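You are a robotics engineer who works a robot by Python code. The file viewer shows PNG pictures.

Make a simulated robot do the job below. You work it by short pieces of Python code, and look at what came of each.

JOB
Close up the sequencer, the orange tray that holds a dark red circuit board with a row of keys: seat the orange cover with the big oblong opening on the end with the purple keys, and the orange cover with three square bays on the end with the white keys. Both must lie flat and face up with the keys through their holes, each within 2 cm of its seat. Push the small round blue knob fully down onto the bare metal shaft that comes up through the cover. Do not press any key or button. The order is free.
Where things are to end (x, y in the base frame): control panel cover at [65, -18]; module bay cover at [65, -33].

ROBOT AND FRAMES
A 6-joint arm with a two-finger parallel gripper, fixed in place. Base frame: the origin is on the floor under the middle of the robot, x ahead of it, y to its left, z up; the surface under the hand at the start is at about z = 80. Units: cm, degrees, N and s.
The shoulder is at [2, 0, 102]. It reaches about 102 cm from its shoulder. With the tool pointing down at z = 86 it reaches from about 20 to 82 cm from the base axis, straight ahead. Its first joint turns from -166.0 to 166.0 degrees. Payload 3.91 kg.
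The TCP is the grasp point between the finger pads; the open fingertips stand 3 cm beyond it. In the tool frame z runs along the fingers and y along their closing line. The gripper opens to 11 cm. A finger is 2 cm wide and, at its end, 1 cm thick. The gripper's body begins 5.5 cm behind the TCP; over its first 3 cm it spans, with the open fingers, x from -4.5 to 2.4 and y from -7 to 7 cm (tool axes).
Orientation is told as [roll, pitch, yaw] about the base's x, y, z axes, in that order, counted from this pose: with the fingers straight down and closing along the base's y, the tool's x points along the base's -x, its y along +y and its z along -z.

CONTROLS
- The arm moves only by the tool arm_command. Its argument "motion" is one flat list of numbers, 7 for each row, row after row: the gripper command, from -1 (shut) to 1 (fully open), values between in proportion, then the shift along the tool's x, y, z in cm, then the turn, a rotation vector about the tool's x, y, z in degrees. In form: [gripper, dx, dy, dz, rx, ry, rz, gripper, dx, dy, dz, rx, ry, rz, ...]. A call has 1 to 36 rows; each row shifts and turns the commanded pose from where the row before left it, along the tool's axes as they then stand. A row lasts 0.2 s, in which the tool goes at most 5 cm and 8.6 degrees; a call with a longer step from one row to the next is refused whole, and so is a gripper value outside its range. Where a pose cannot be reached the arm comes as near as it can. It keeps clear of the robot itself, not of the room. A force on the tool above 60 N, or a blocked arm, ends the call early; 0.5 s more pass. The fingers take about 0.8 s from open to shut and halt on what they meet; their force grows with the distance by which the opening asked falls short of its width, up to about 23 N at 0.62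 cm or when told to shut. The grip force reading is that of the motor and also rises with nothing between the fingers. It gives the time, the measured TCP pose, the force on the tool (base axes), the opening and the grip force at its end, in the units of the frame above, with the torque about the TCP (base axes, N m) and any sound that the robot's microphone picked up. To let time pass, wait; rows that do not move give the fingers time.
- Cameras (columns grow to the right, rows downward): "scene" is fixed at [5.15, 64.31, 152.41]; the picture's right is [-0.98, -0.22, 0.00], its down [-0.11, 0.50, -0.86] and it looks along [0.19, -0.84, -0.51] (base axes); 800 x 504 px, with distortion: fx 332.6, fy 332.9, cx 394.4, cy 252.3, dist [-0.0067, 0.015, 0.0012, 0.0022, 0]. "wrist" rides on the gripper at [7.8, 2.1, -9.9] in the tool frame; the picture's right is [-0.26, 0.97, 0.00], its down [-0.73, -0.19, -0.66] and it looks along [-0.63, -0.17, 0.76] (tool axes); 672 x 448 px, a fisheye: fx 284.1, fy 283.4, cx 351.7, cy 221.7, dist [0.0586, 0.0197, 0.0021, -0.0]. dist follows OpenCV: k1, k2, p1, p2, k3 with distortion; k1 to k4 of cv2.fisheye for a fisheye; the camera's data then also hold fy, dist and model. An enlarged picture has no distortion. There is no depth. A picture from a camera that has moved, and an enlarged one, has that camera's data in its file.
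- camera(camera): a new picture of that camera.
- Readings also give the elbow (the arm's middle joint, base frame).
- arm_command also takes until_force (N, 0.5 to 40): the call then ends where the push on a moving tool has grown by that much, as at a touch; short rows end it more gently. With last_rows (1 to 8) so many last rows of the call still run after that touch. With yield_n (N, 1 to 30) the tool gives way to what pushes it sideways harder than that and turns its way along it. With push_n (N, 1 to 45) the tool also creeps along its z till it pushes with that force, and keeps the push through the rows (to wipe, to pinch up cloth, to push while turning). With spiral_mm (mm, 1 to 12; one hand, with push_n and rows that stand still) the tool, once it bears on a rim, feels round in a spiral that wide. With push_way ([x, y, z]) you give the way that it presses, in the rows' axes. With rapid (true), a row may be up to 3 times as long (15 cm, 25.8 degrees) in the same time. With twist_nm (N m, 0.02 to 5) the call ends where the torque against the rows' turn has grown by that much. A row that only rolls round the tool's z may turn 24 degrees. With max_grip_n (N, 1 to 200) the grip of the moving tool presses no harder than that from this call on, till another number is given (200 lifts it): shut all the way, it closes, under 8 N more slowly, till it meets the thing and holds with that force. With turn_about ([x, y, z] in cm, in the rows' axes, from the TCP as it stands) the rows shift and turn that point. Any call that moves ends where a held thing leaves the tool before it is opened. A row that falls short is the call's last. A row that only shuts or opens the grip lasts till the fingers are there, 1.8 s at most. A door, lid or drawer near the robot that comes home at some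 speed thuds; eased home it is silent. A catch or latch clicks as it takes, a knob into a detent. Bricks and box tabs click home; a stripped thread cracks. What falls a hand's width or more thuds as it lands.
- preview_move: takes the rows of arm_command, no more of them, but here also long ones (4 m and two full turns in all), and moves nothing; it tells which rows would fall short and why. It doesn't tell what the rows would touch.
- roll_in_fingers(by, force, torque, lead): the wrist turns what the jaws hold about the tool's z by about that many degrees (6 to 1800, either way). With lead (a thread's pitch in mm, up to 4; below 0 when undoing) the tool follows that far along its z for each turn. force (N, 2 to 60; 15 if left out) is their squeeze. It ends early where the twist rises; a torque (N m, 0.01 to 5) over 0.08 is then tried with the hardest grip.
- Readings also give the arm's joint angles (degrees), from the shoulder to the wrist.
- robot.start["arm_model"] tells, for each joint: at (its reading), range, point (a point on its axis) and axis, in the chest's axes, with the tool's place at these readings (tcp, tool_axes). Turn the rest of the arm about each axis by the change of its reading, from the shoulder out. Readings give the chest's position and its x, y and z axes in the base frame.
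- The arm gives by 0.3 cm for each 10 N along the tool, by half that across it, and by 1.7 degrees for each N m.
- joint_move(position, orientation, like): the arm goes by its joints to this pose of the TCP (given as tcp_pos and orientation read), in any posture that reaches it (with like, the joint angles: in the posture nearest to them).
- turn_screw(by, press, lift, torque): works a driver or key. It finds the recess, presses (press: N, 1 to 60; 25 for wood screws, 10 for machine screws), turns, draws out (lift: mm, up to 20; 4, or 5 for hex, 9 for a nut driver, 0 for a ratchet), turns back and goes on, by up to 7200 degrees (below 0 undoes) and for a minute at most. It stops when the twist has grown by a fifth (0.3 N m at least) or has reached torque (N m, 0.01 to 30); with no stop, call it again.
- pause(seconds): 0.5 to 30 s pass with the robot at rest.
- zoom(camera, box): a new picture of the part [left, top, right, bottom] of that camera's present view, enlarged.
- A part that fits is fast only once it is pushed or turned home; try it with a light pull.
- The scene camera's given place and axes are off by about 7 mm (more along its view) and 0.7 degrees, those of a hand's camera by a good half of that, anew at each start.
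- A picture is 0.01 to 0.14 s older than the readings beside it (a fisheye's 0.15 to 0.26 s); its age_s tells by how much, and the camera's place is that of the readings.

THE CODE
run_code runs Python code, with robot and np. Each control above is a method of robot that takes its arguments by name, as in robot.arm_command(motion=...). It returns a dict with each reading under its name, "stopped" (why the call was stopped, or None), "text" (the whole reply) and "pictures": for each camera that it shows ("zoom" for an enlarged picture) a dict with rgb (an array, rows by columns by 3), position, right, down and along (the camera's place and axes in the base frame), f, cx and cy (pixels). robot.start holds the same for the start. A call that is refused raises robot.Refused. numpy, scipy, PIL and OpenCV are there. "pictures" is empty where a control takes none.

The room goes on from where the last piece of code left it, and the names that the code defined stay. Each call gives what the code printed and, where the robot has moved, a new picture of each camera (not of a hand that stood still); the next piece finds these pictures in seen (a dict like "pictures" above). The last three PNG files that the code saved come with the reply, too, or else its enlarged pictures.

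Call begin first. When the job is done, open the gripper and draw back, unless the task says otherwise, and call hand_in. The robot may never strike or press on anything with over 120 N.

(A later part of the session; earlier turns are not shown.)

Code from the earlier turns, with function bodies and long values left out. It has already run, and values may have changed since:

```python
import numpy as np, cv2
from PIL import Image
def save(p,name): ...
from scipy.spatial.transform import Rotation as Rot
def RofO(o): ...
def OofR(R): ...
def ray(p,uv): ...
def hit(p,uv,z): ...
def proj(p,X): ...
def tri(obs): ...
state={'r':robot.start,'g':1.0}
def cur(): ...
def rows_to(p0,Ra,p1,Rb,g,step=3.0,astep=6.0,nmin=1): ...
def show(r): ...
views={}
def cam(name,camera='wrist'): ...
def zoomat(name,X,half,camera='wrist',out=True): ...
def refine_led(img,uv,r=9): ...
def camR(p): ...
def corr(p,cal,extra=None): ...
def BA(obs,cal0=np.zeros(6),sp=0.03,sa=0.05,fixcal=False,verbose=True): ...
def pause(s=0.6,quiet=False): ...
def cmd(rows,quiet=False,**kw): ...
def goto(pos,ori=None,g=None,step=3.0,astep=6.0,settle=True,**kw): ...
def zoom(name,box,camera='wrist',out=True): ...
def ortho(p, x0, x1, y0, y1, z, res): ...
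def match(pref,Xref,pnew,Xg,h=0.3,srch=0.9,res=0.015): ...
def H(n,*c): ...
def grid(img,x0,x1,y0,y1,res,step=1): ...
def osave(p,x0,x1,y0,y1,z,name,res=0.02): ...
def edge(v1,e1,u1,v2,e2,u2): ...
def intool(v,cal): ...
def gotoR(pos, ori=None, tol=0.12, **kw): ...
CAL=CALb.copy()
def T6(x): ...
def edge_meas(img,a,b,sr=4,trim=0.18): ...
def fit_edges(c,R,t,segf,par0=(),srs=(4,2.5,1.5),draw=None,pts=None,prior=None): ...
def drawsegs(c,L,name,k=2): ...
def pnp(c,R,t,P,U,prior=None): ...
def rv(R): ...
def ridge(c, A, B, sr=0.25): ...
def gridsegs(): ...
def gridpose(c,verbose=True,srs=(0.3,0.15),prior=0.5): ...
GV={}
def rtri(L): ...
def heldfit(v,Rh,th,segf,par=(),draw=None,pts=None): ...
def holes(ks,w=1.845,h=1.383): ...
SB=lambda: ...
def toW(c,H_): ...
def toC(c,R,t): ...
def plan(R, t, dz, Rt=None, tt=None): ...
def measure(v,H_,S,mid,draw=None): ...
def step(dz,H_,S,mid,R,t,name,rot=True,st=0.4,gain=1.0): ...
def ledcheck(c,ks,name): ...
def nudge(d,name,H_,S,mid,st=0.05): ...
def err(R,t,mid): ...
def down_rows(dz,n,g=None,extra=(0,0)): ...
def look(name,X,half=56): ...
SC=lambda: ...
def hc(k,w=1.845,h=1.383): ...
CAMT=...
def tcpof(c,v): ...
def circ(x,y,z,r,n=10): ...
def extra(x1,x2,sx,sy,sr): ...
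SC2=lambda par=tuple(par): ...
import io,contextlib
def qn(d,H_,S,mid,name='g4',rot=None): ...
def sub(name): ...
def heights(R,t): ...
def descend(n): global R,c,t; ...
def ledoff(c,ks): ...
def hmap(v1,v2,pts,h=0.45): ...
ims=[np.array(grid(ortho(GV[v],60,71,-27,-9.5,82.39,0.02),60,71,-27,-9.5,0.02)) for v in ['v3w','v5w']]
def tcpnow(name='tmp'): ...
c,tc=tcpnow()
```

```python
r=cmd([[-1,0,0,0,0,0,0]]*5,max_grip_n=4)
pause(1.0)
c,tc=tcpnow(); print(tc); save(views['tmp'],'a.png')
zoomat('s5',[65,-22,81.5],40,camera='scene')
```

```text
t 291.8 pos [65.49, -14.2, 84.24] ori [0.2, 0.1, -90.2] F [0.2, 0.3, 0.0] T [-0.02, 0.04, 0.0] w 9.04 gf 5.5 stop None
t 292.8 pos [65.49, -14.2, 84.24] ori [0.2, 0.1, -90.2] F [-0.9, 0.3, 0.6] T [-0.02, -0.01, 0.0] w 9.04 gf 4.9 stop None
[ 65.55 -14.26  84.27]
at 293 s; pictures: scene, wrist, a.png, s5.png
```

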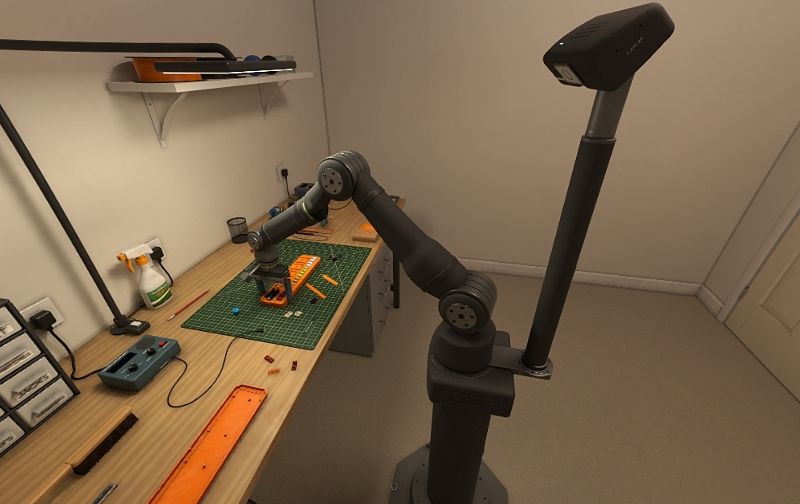

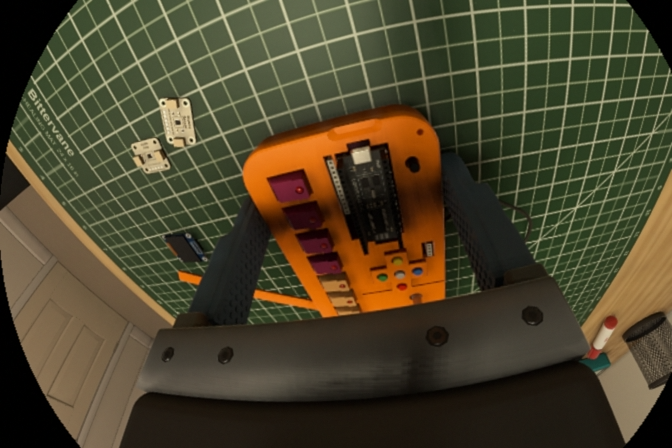

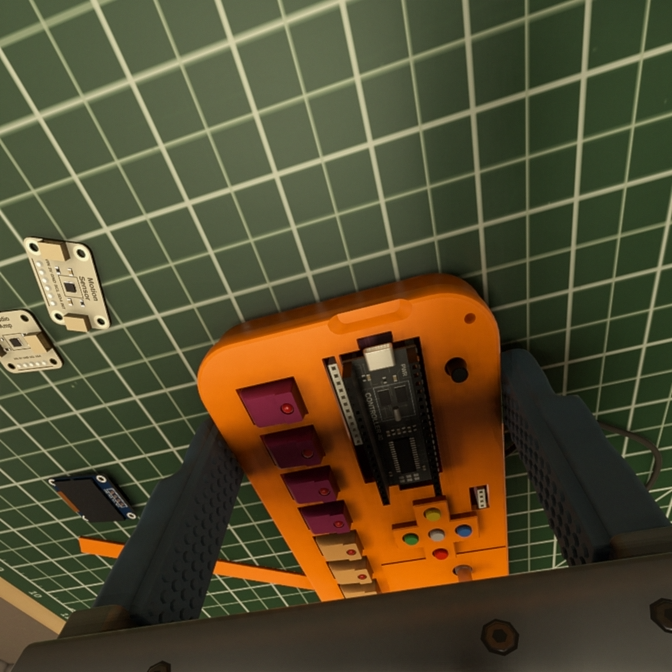

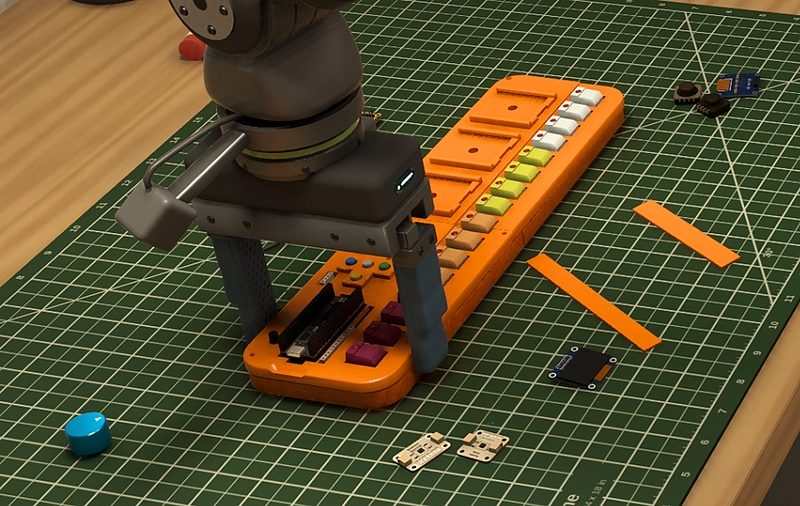

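```python
r=cmd([[0.72,0,0,0,0,0,0]]*3); r=cmd([[0.93,0,0,0,0,0,0]]*3); pause(0.5)
goto(state['cp']+[0,0,4.5],None,step=0.7)
goto([65.45,-27,89.5],[0,0,-90],step=2); c,tc=tcpnow('v6'); print(ledoff(c,[5,6,7,8,9,10,11,12]))
goto([65.45,-38,88.5],[0,0,-90],step=2); c,tc=tcpnow('v7'); print(ledoff(c,[11,12,13,14,15,16]))
save(views['v7'],'a.png')
zoomat('s5',[65,-26,81.5],40,camera='scene')
```

```text
t 294.0 pos [65.5, -14.2, 84.24] ori [0.2, 0.1, -90.2] F [0.0, -0.7, -0.7] T [0.02, 0.0, -0.04] w 9.43 gf 0.2 stop None
t 295.6 pos [65.5, -14.2, 84.24] ori [0.2, 0.1, -90.2] F [-0.6, -0.3, 0.4] T [0.01, 0.03, -0.05] w 10.63 gf 0.0 stop None
t 296.1 pos [65.49, -14.2, 84.24] ori [0.2, 0.1, -90.2] F [0.5, 0.0, -0.3] T [0.04, 0.0, -0.01] w 10.63 gf 0.0 stop None
t 298.7 pos [65.38, -14.24, 88.69] ori [0.2, 0.1, -90.2] F [0.0, 0.9, 0.0] T [0.0, 0.02, -0.01] w 10.63 gf 0.0 stop None
t 301.2 pos [65.23, -26.93, 89.88] ori [0.2, 0.1, -90.2] F [0.1, 0.4, 0.2] T [0.06, -0.02, -0.01] w 10.63 gf 0.1 stop None
[[0.026, 0.133], [0.011, 0.132], [-0.013, 0.129], [-0.033, 0.134], [-0.056, 0.131], [-0.074, 0.13], [-0.083, 0.13], [-0.105, 0.126]]
t 303.5 pos [65.45, -38.07, 88.74] ori [0.2, 0.1, -90.2] F [0.0, 0.4, -0.3] T [0.01, 0.0, -0.01] w 10.63 gf 0.1 stop None
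[[-0.074, 0.126], [-0.09, 0.124], [-0.109, 0.121], [-0.134, 0.115], [-0.144, 0.109], [-0.159, 0.089]]
at 303 s; pictures: scene, wrist, a.png, s5.png
```

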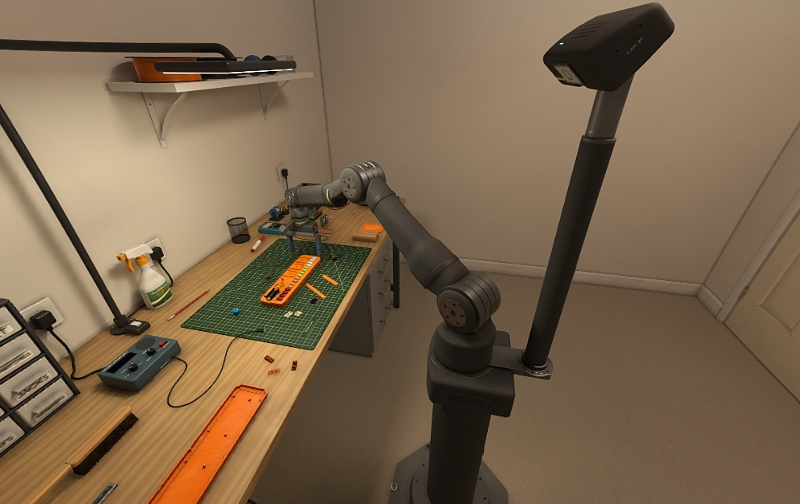

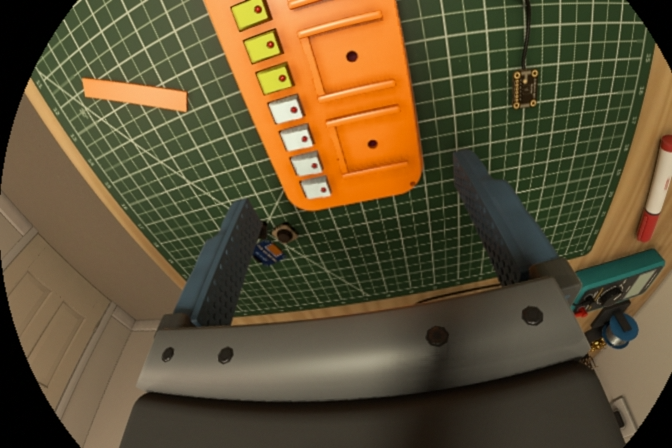

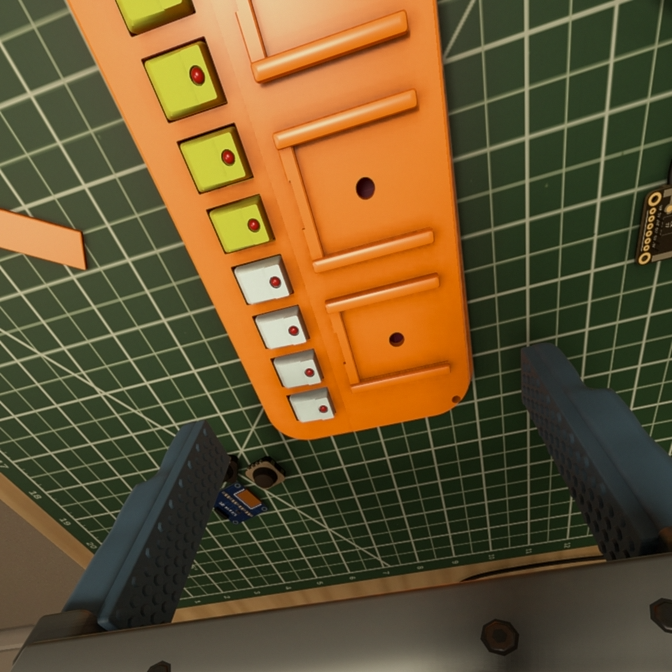

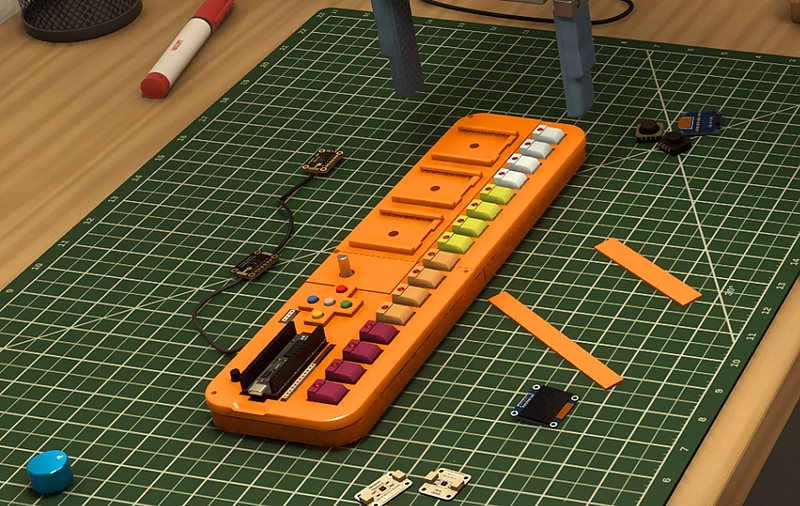

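```python
goto(state['cp']+[65.45-tc[0],0,86.0-tc[2]],None,step=0.7)
c,tc=tcpnow(); print(tc)
r=cmd(down_rows(tc[2]-84.25,10,extra=(0.6*(65.45-tc[0]),0)),until_force=2.5)
pause(0.6)
c,tc=tcpnow(); print(tc)
if not r['stopped'] and abs(tc[0]-65.45)<0.12:
    r=cmd([[-1,0,0,0,0,0,0]]*5,max_grip_n=4)
    pause(1.0)
    r=cmd([[0.72,0,0,0,0,0,0]]*3); r=cmd([[0.93,0,0,0,0,0,0]]*3); pause(0.5)
    goto(state['cp']+[0,0,4.5],None,step=0.7)
    c,tc=tcpnow('v7'); print(ledoff(c,[11,12,13,14,15,16]))
save(views['v7'],'a.png')
zoomat('s5',[65,-26,81.5],40,camera='scene')
```

```text
t 305.2 pos [65.41, -38.32, 86.05] ori [0.2, 0.1, -90.2] F [-0.7, 0.2, 0.7] T [-0.02, 0.01, -0.01] w 10.63 gf 0.1 stop None
[ 65.44 -38.19  85.96]
t 307.6 pos [65.34, -38.12, 84.05] ori [0.2, 0.1, -90.2] F [-0.1, 0.2, 0.4] T [-0.01, 0.01, 0.0] w 10.63 gf 0.0 stop None
t 308.2 pos [65.34, -38.12, 84.06] ori [0.2, 0.1, -90.2] F [0.2, -0.1, 0.2] T [0.02, -0.01, 0.03] w 10.63 gf 0.0 stop None
[ 65.51 -38.15  84.09]
t 311.2 pos [65.32, -38.12, 84.06] ori [0.1, 0.1, -90.2] F [0.4, 0.1, 0.3] T [0.0, 0.0, 0.03] w 9.07 gf 2.0 stop None
t 312.2 pos [65.32, -38.12, 84.06] ori [0.1, 0.1, -90.2] F [-0.4, -0.7, -0.2] T [-0.02, 0.03, 0.02] w 9.07 gf 2.4 stop None
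t 313.4 pos [65.32, -38.13, 84.06] ori [0.1, 0.1, -90.2] F [-0.1, 0.1, -0.2] T [0.01, 0.04, 0.0] w 9.46 gf 0.0 stop None
t 314.6 pos [65.32, -38.13, 84.06] ori [0.1, 0.1, -90.2] F [-0.2, -0.9, -0.7] T [0.03, 0.02, 0.03] w 10.65 gf 0.0 stop None
t 315.1 pos [65.32, -38.13, 84.06] ori [0.1, 0.1, -90.2] F [-0.5, -0.3, -0.4] T [0.02, 0.02, 0.01] w 10.65 gf 0.0 stop None
t 317.7 pos [65.55, -38.16, 88.51] ori [0.1, 0.1, -90.2] F [0.2, -0.8, 0.6] T [0.03, 0.01, 0.01] w 10.65 gf 0.0 stop None
[[0.038, 0.125], [0.039, 0.124], [0.033, 0.125], [0.01, 0.121], [0.003, 0.117], [-0.001, 0.109]]
at 318 s; pictures: scene, wrist, a.png, s5.png
```

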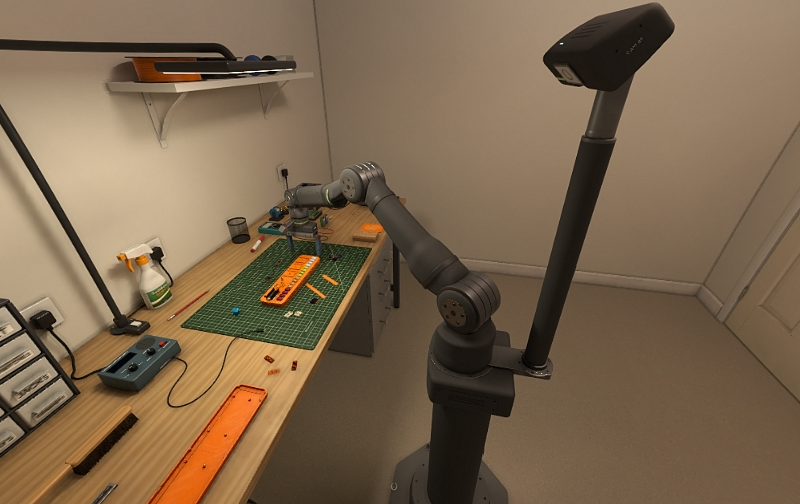

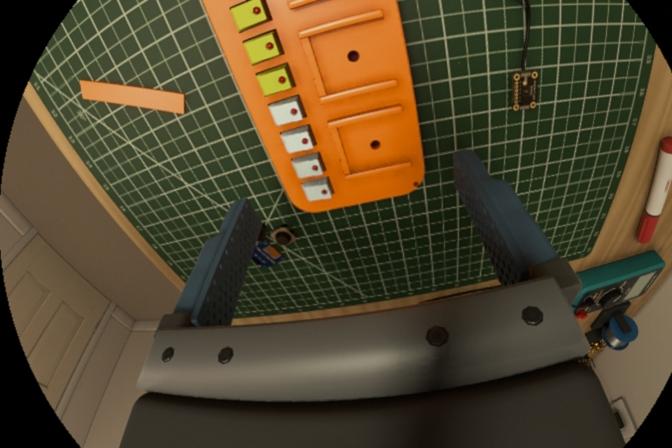

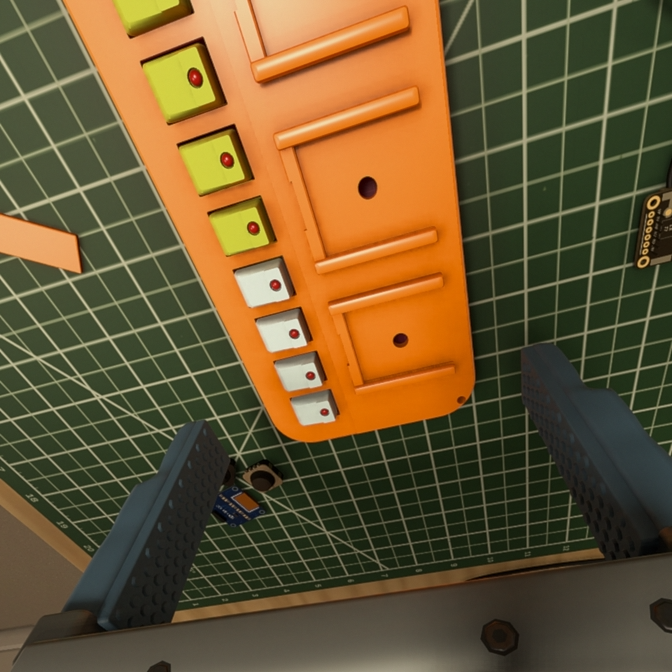

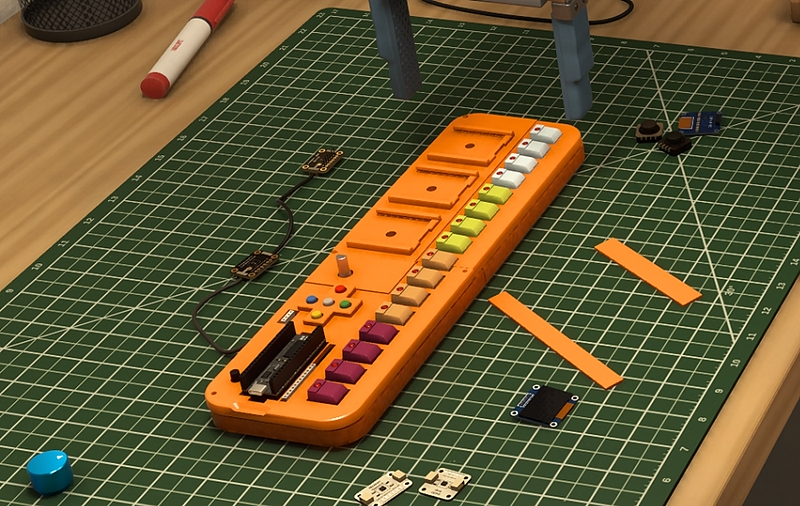

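```python
goto([68,-22,88.8],[0,0,-90],step=2); look('sh4',[67.98,-22.9,83.5],45)
goto([68,-22,88.8],[0,0,0]); look('sh5',[67.98,-22.9,83.5],45)
X,e=tri([(GV['k1'],(347,479)),(GV['k2'],(219,394))]); print('pointer tip',X,e)
zk=X[2]
ims=[np.array(grid(ortho(GV[v],73.5,77,-6.5,-3,zk,0.007),73.5,77,-6.5,-3,0.007,0.5)) for v in ['k1','k2']]
ims2=[np.array(grid(ortho(GV[v],67,69,-24,-22,83.7,0.004),67,69,-24,-22,0.004,0.2)) for v in ['sh4','sh5']]
A=np.hstack(ims);B=np.hstack(ims2); w=min(A.shape[1],B.shape[1])
Image.fromarray(np.vstack([A[:,:w],B[:,:w]])).save('a.png')
```

```text
t 320.6 pos [67.93, -22.08, 89.01] ori [0.3, 0.1, -90.1] F [-0.5, 0.5, 0.9] T [0.04, -0.03, -0.05] w 10.65 gf 0.1 stop None
grid n 451 med res 0.06 corr [ 0.03  0.   -0.01 -0.02 -0.09 -0.06]
t 324.8 pos [67.85, -22.12, 88.92] ori [0.3, -0.1, 0.0] F [-0.3, -1.2, 0.1] T [-0.01, 0.02, -0.02] w 10.65 gf 0.2 stop None
grid n 382 med res 0.06 corr [ 0.11 -0.04 -0.01  0.14 -0.1   0.04]
pointer tip [74.62 -5.72 81.82] [array([-0.4, -0.3]), array([-0.2,  0.4])]
at 325 s; pictures: scene, wrist, sh4.png, sh5.png, a.png
```

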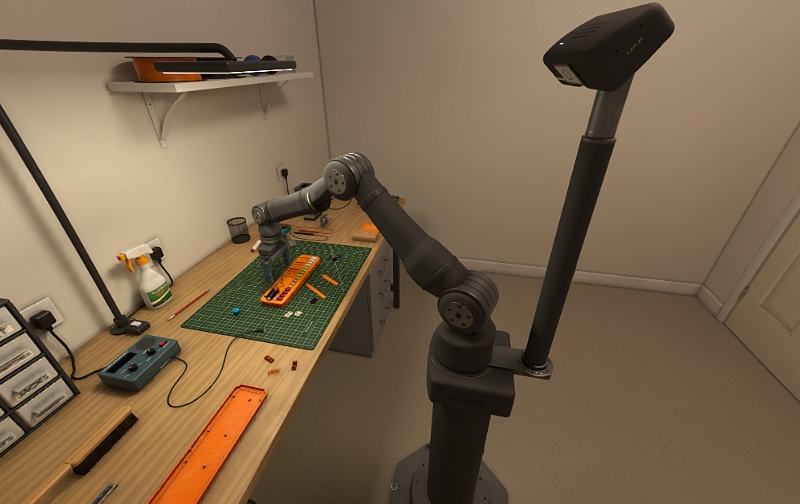

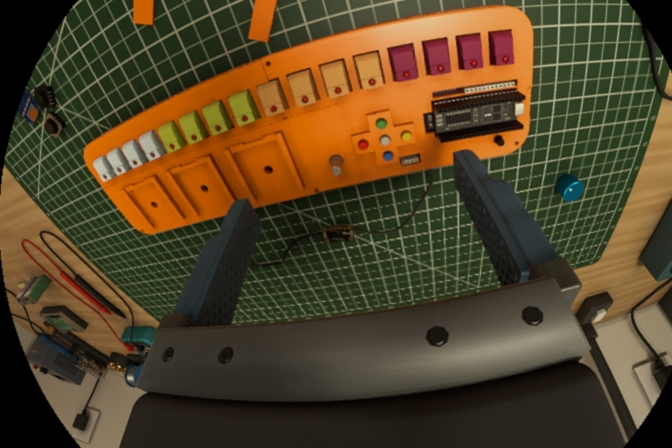

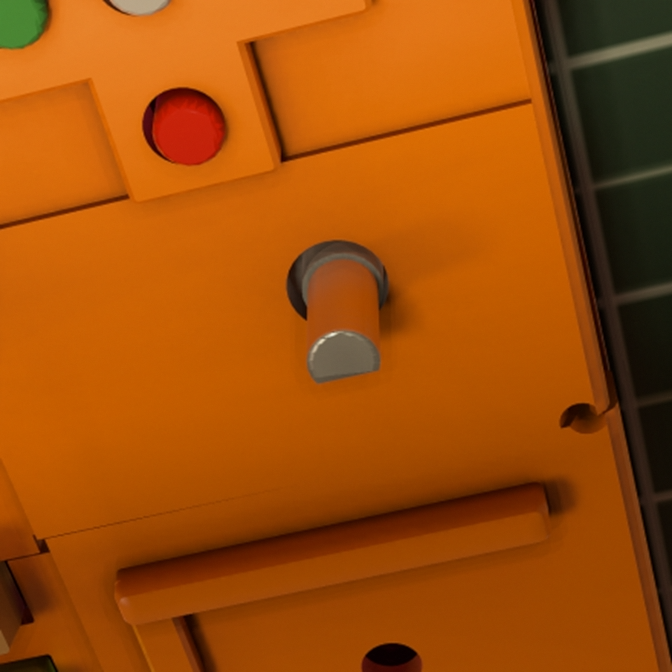

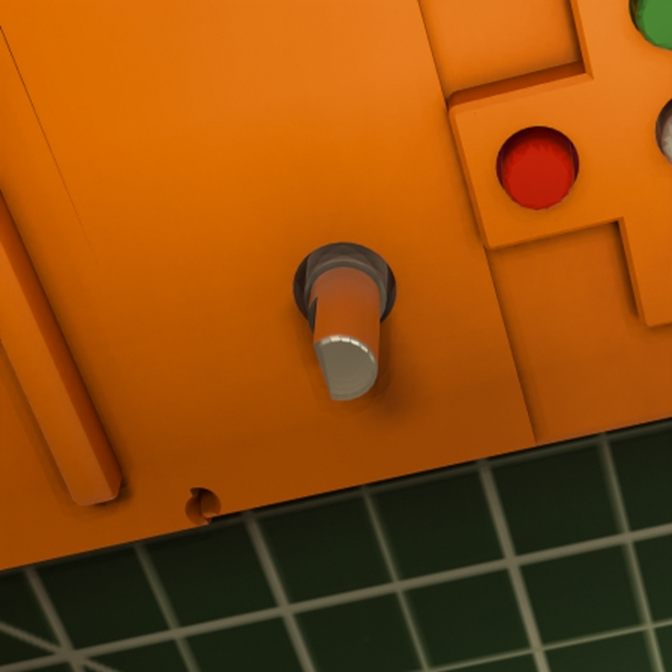

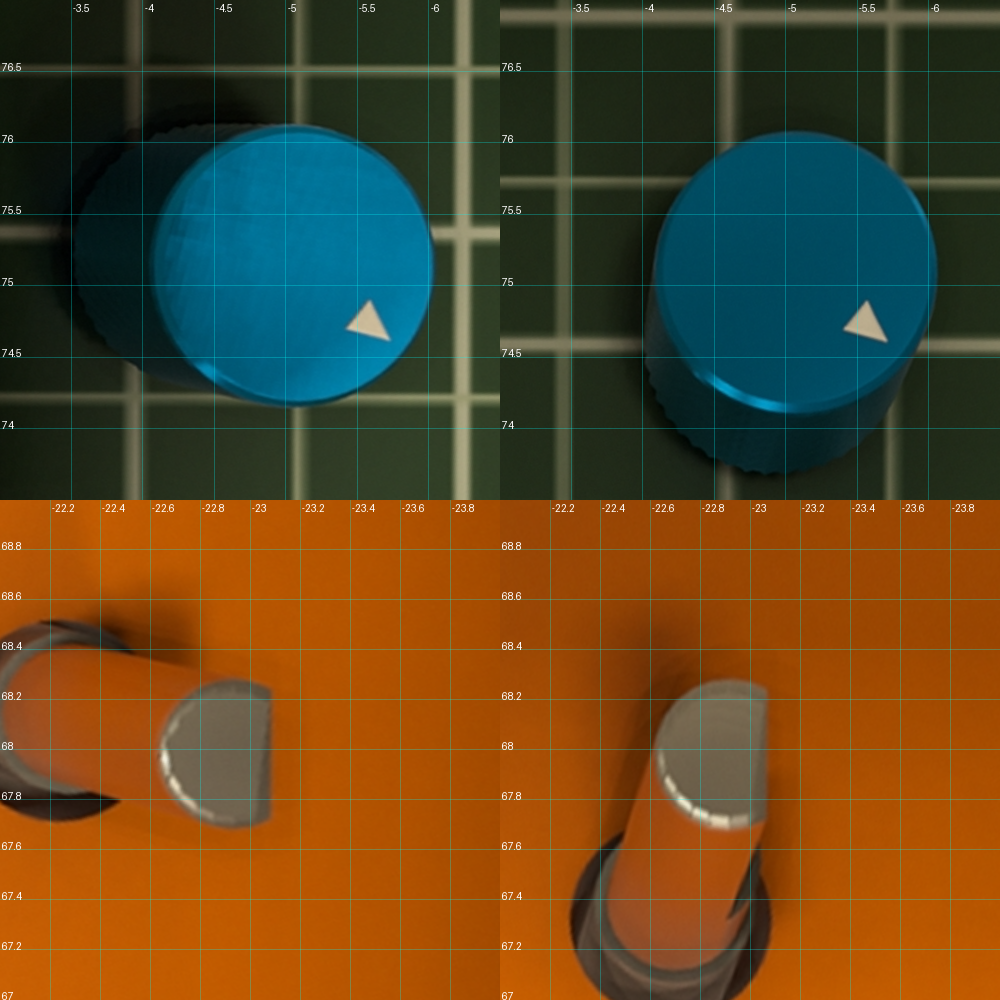

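```python
KN=np.array([75.11,-5.06,81.82]); SH=np.array([67.98,-22.92,83.72])
goto([72,-12,91],[0,0,25],settle=False)
goto([75.1,-5.06,87],[0,0,53.4],g=-0.25,step=2)
c,tc=tcpnow(); print(tc)
goto(state['cp']+[KN[0]-tc[0],KN[1]-tc[1],85.4-tc[2]],None,step=0.5)
c,tc=tcpnow(); print(tc)
zoom('k3',[280,110,420,250])
```

```text
t 326.4 pos [72.01, -12.16, 91.24] ori [0.1, -0.1, 24.8] F [-0.8, 0.2, 0.3] T [0.01, -0.01, -0.02] w 10.65 gf 0.1 stop None
t 328.9 pos [75.04, -5.19, 87.14] ori [-0.1, -0.1, 53.4] F [0.4, 0.1, 0.4] T [-0.01, 0.0, -0.01] w 7.55 gf 0.0 stop None
[75.16 -5.29 87.11]
t 333.1 pos [75.09, -4.87, 85.38] ori [0.0, -0.1, 53.4] F [0.6, -0.7, 1.1] T [-0.01, -0.02, 0.02] w 4.17 gf 0.0 stop None
[75.12 -5.06 85.42]
at 333 s; pictures: scene, wrist, k3.png
```

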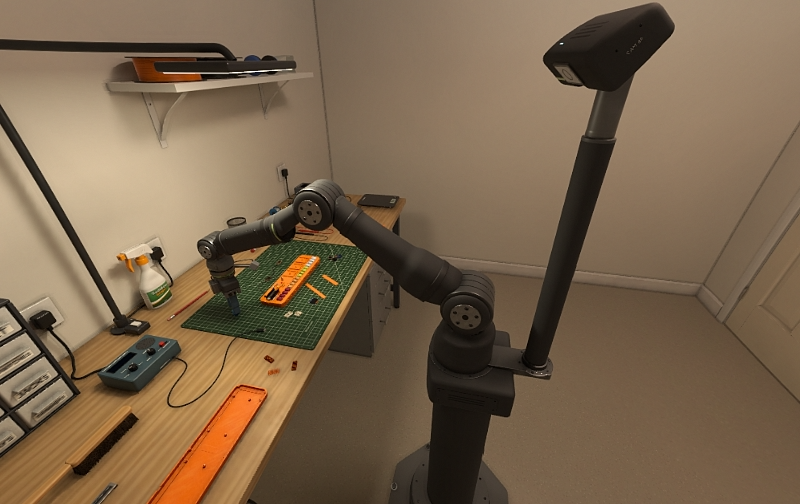

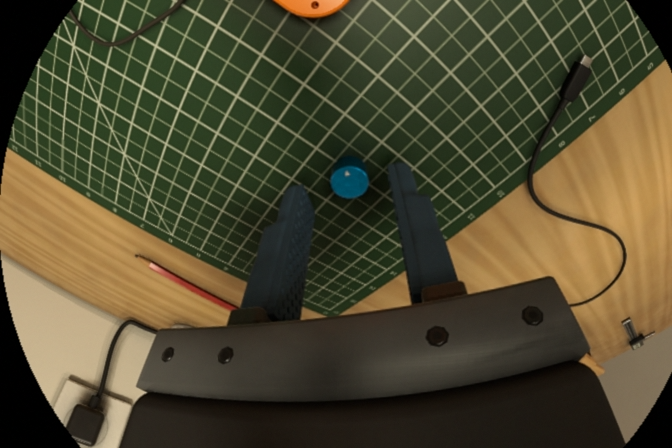

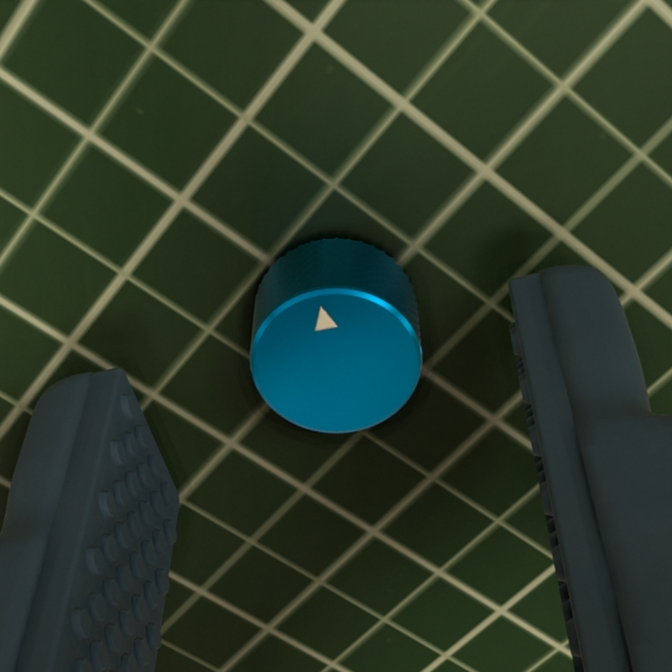

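```python
r=cmd(down_rows(1.62,8),until_force=3); pause(0.6)
c,tc=tcpnow('k4w'); print(tc)
zoom('k4',[290,140,410,260],out=False)
r=cmd([[-1,0,0,0,0,0,0]]*5,max_grip_n=5)
r=cmd([[-1,0,0,0,0,0,0]]*3,max_grip_n=200); pause(0.6)
c,tc=tcpnow('k5w'); print(tc)
zoom('k5',[290,140,410,260])
goto(state['cp']+[0,0,8],None,step=1.5)
zoom('k6',[290,140,410,260])
```

```text
t 335.1 pos [75.23, -4.89, 83.82] ori [0.0, -0.1, 53.4] F [-0.5, 0.3, 0.8] T [-0.01, -0.05, -0.01] w 4.17 gf 0.0 stop None
t 335.8 pos [75.24, -4.89, 83.83] ori [0.0, -0.1, 53.4] F [-0.1, -0.7, -0.2] T [0.01, 0.0, 0.0] w 4.17 gf 0.0 stop None
[75.2  -5.01 83.87]
t 339.6 pos [75.24, -4.89, 83.83] ori [0.0, -0.1, 53.4] F [1.0, 0.2, 0.1] T [0.0, 0.0, 0.0] w 1.95 gf 6.4 stop None
t 340.2 pos [75.24, -4.89, 83.83] ori [0.0, -0.1, 53.4] F [-0.3, -0.3, -0.9] T [0.02, 0.03, 0.01] w 1.91 gf 22.9 stop None
t 340.8 pos [75.24, -4.89, 83.83] ori [0.0, -0.1, 53.4] F [-0.2, -0.6, 0.1] T [0.02, 0.02, -0.01] w 1.91 gf 22.7 stop None
[75.21 -5.01 83.88]
t 343.1 pos [75.01, -5.0, 91.86] ori [0.0, -0.1, 53.4] F [0.6, -0.3, -0.1] T [-0.01, 0.0, 0.01] w 1.91 gf 23.3 stop None
at 343 s; pictures: scene, wrist, k5.png, k6.png
```

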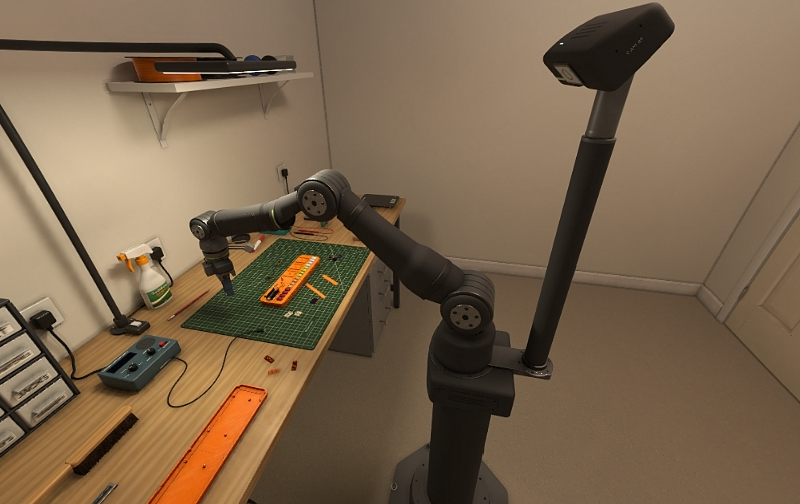

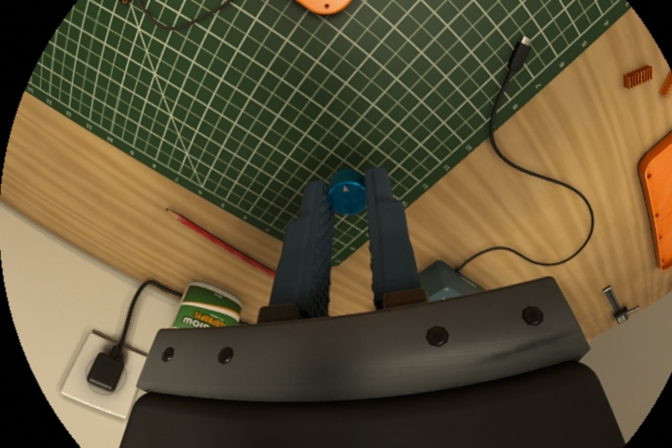

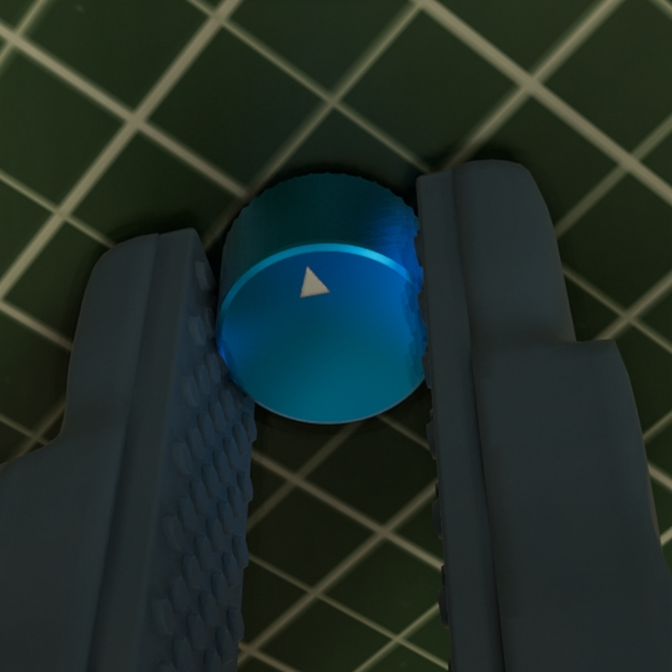

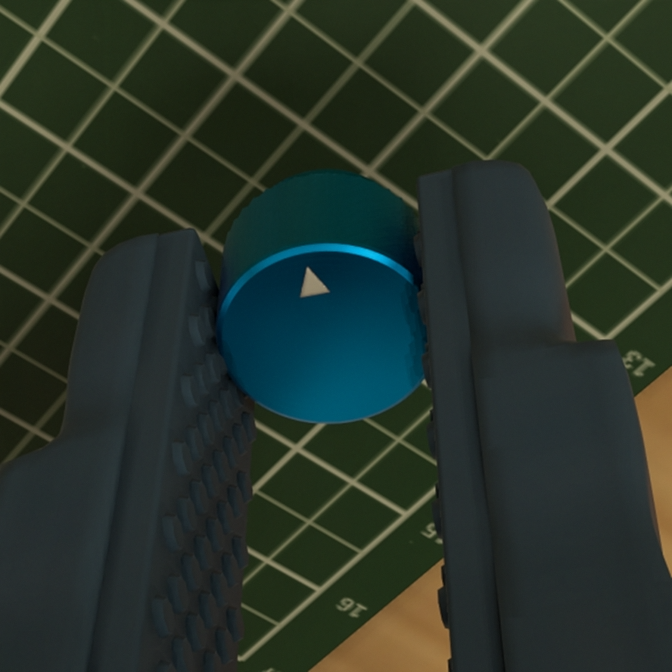

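```python
def withpose(name,c):
    q=dict(views[name])
    for k in ['position','right','down','along']: q[k]=c[k]
    return q
ims=[np.array(grid(ortho(withpose(v,GV[v+'w']),73.5,77,-6.5,-3,81.82,0.006),73.5,77,-6.5,-3,0.006,0.5)) for v in ['k4','k5']]
Image.fromarray(np.hstack(ims)).save('a.png')
goto([55,5,105],[0,0,30],step=3)
for tgt,ori in [([32,28,112],[95,0,10]),([30,30,115],[100,0,20]),([35,28,112],[90,0,0])]:
    Rb=RofO(ori); rows=rows_to(state['cp'],state['cR'],np.array(tgt,float),Rb,-1,3,6)
    pr=robot.preview_move(motion=[float(x) for row in rows for x in row]); print(tgt,ori,Rb[:,2],len(rows),pr['text'])
```

```text
t 346.0 pos [55.17, 5.04, 105.24] ori [0.0, -0.2, 29.9] F [-0.9, -0.6, -0.7] T [0.04, 0.0, 0.02] w 1.91 gf 22.7 stop None
[32, 28, 112] [95, 0, 10] [-0.17  0.98  0.09] 17 every row is in reach
[30, 30, 115] [100, 0, 20] [-0.34  0.93  0.17] 17 every row is in reach
[35, 28, 112] [90, 0, 0] [ 0.  1. -0.] 16 every row is in reach
at 346 s; pictures: scene, wrist, a.png
```

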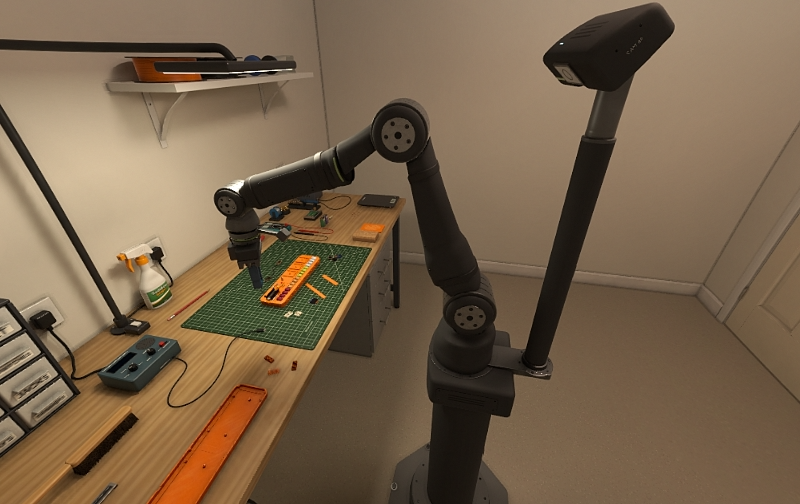

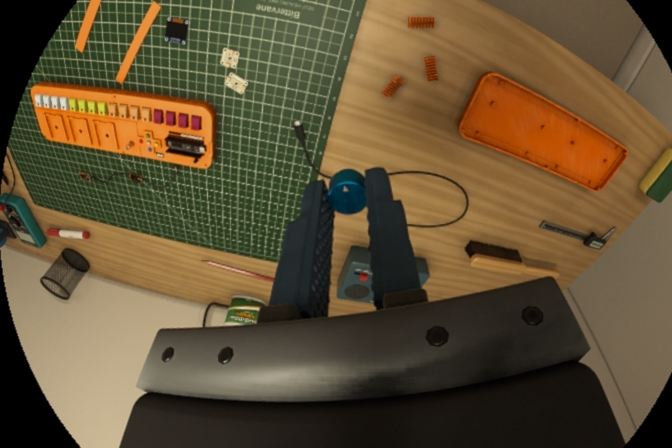

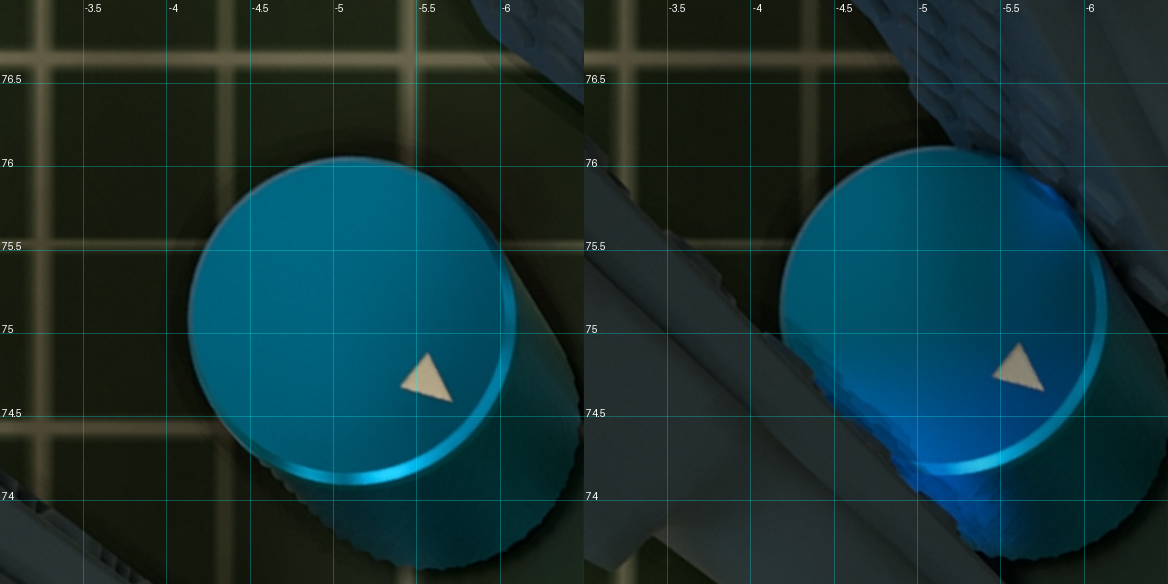

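```python
HK=toC(GV['k5w'],np.eye(3),np.array([75.165,-5.105,81.82]))
tgt,ori=[44,30,116],[105,0,35]
rows=rows_to(state['cp'],state['cR'],np.array(tgt,float),RofO(ori),-1,3,6)
pr=robot.preview_move(motion=[float(x) for row in rows for x in row]); print(pr['text'])
if 'every row' in pr['text']:
    goto(tgt,ori,astep=5)
    p=zoomat('s6',state['cp']+state['cR']@[0,0,3.6],22,camera='scene')
    zoomat('s7',state['cp']+state['cR']@[0,0,3.6],10,camera='scene')
```

```text
every row is in reach
t 351.4 pos [44.18, 30.17, 116.23] ori [104.9, -0.4, 34.7] F [-0.4, 0.6, 0.1] T [0.02, 0.02, 0.0] w 1.91 gf 23.0 stop None
at 351 s; pictures: scene, wrist, s6.png, s7.png
```

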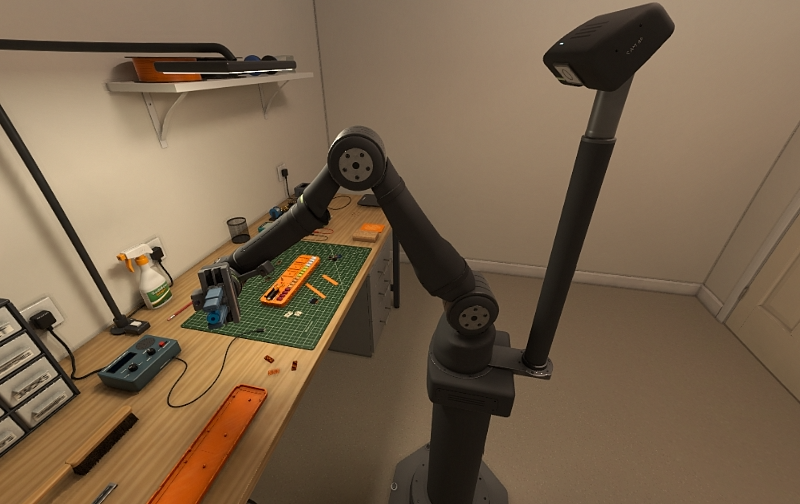

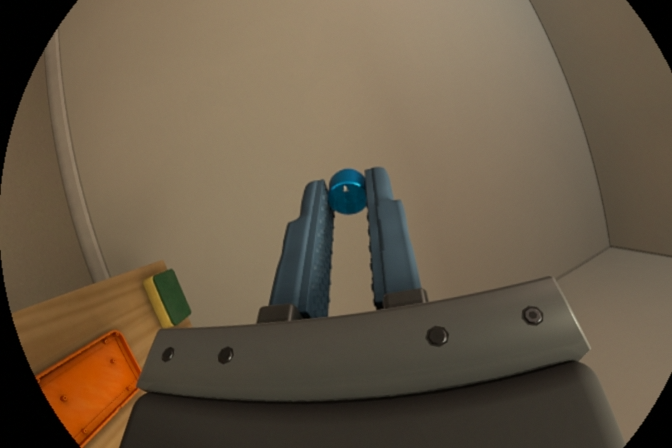

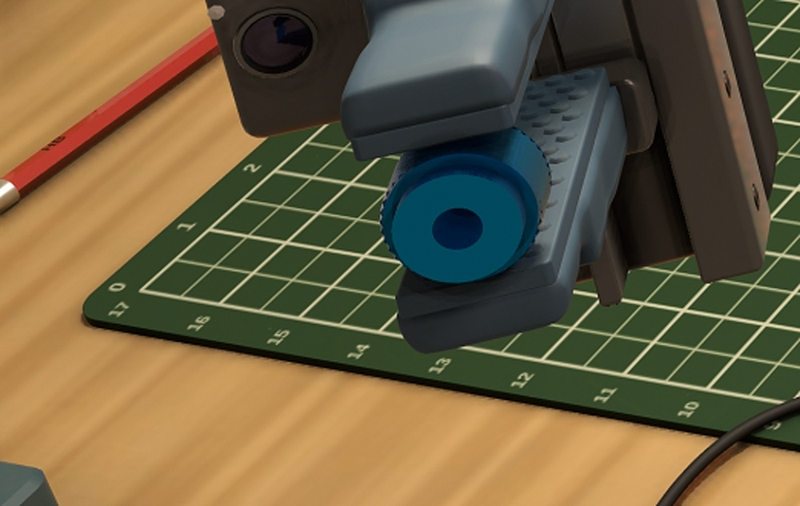

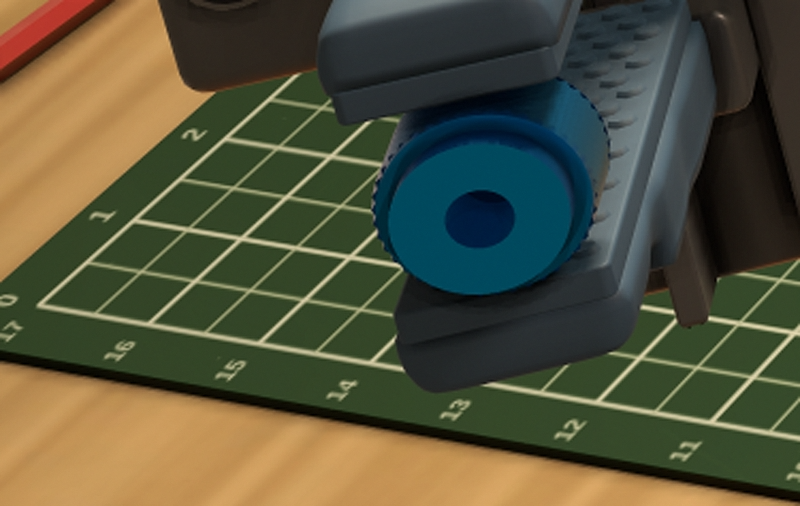

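```python
goto([55,5,105],[0,0,30],astep=5,settle=False)
goto([68,-22.9,92],[0,0,90],step=2.5)
goto([68,-22.9,88.6],[0,0,90],step=0.7)
def kmeas(name='kk',out=False):
    c,tc=tcpnow(name); R,t=toW(c,HK); b=t+R@[0,0,-1.62]
    print('knob bottom - shaft top',np.round(b-SH,3).tolist(),'tilt',rv(Rot.align_vectors([R[:,2]],[[0,0,1]])[0].as_matrix()),'F',state['r']['ft_force'])
    return c,b
c,b=kmeas()
zoom('k7',[290,140,410,260]); zoom('k8',[280,90,420,230])
print(np.abs(views['k7']['rgb'].astype(int)[240:430,230:420]-views['k6']['rgb'][240:430,230:420]).mean())
```

```text
t 356.3 pos [55.03, 4.77, 105.08] ori [0.1, -0.1, 29.9] F [-0.4, -1.1, 0.4] T [0.01, 0.03, -0.02] w 1.91 gf 22.4 stop None
t 360.3 pos [68.07, -23.14, 92.13] ori [0.2, -0.1, 89.8] F [0.5, 0.3, 0.7] T [0.03, -0.04, -0.04] w 1.91 gf 22.9 stop None
t 362.2 pos [68.1, -22.99, 88.74] ori [0.2, -0.1, 89.8] F [-1.0, 0.5, 0.3] T [0.0, 0.01, -0.01] w 1.91 gf 22.7 stop None
knob bottom - shaft top [0.146, -0.278, 1.284] tilt [0.02 0.16 0.  ] F [-1.0, 0.5, 0.3]
13.63938134810711
at 362 s; pictures: scene, wrist, k7.png, k8.png
```

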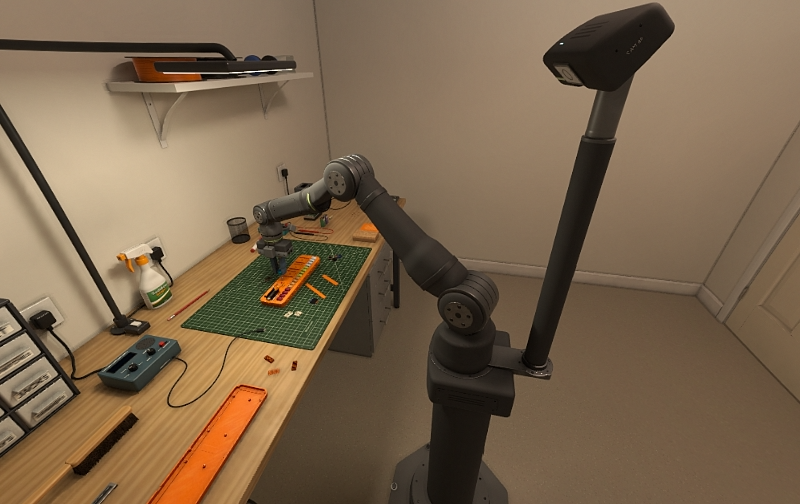

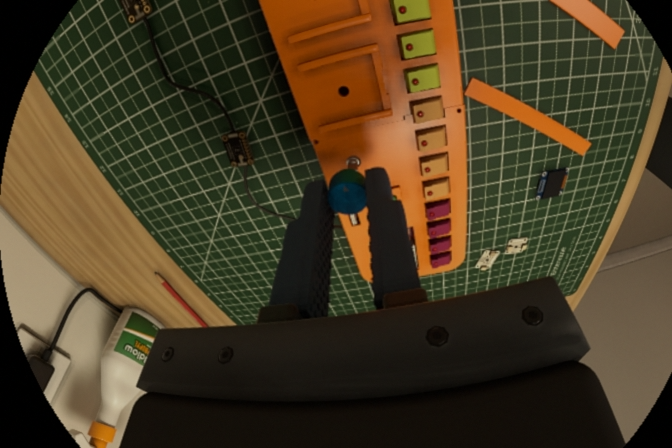

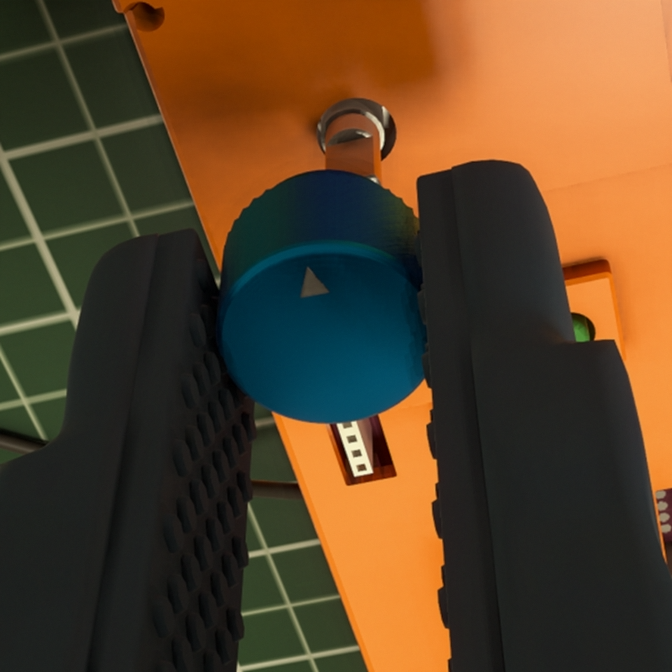

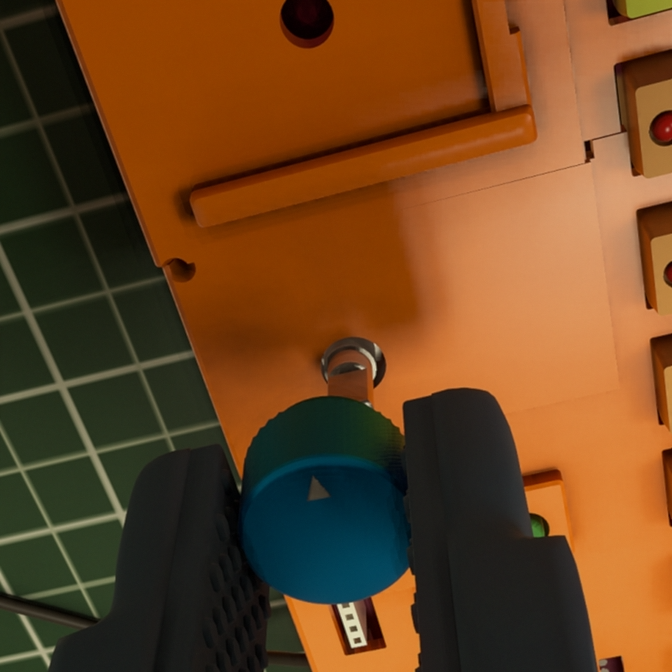

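```python
def kn(d):
    with contextlib.redirect_stdout(io.StringIO()): goto(state['cp']+np.array(d,float),state['cR'],step=0.1)
    print('cmd',np.round(d,3).tolist(),end=' ')
    return kmeas()
e=b-SH
c,b=kn([-0.7*e[0],-0.7*e[1],-0.6])
for i in range(10):
    e=b-SH
    if max(abs(e[0]),abs(e[1]))<0.03 and e[2]<0.4: break
    d=np.where(abs(e[:2])>0.025,-np.sign(e[:2])*np.clip(0.5*abs(e[:2]),0.025,0.1),0)
    c,b=kn([d[0],d[1],-0.11 if e[2]>0.33 else 0])
zoom('k8',[280,90,420,230])
```

```text
cmd [-0.102, 0.195, -0.6] knob bottom - shaft top [-0.055, -0.01, 0.662] tilt [0.02 0.16 0.  ] F [0.6, 0.7, -0.4]
cmd [0.028, 0.0, -0.11] knob bottom - shaft top [0.045, 0.013, 0.553] tilt [0.03 0.17 0.  ] F [-0.4, 0.5, -0.4]
cmd [-0.025, 0.0, -0.11] knob bottom - shaft top [0.047, 0.015, 0.448] tilt [0.03 0.16 0.  ] F [0.2, -0.5, -0.5]
cmd [-0.025, 0.0, -0.11] knob bottom - shaft top [-0.05, -0.009, 0.448] tilt [0.03 0.16 0.  ] F [0.3, -1.9, 0.0]
cmd [0.025, 0.0, -0.11] knob bottom - shaft top [-0.048, -0.006, 0.343] tilt [0.03 0.16 0.  ] F [1.0, -0.4, -0.2]
cmd [0.025, 0.0, -0.11] knob bottom - shaft top [-0.043, -0.008, 0.204] tilt [0.03 0.16 0.  ] F [0.2, 0.6, -0.6]
cmd [0.025, 0.0, 0.0] knob bottom - shaft top [-0.043, -0.007, 0.204] tilt [0.03 0.16 0.  ] F [-0.5, 0.2, 0.6]
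cmd [0.025, 0.0, 0.0] knob bottom - shaft top [-0.044, -0.008, 0.205] tilt [0.03 0.16 0.  ] F [-0.2, 0.3, -0.4]
cmd [0.025, 0.0, 0.0] knob bottom - shaft top [0.053, 0.014, 0.104] tilt [0.03 0.16 0.  ] F [1.0, 0.1, -0.4]
cmd [-0.026, 0.0, 0.0] knob bottom - shaft top [0.054, 0.015, 0.102] tilt [0.03 0.16 0.  ] F [-0.4, -0.5, -0.3]
cmd [-0.027, 0.0, 0.0] knob bottom - shaft top [0.055, 0.015, 0.103] tilt [0.03 0.17 0.  ] F [0.0, 0.5, 0.9]
at 376 s; pictures: scene, wrist, k8.png
```

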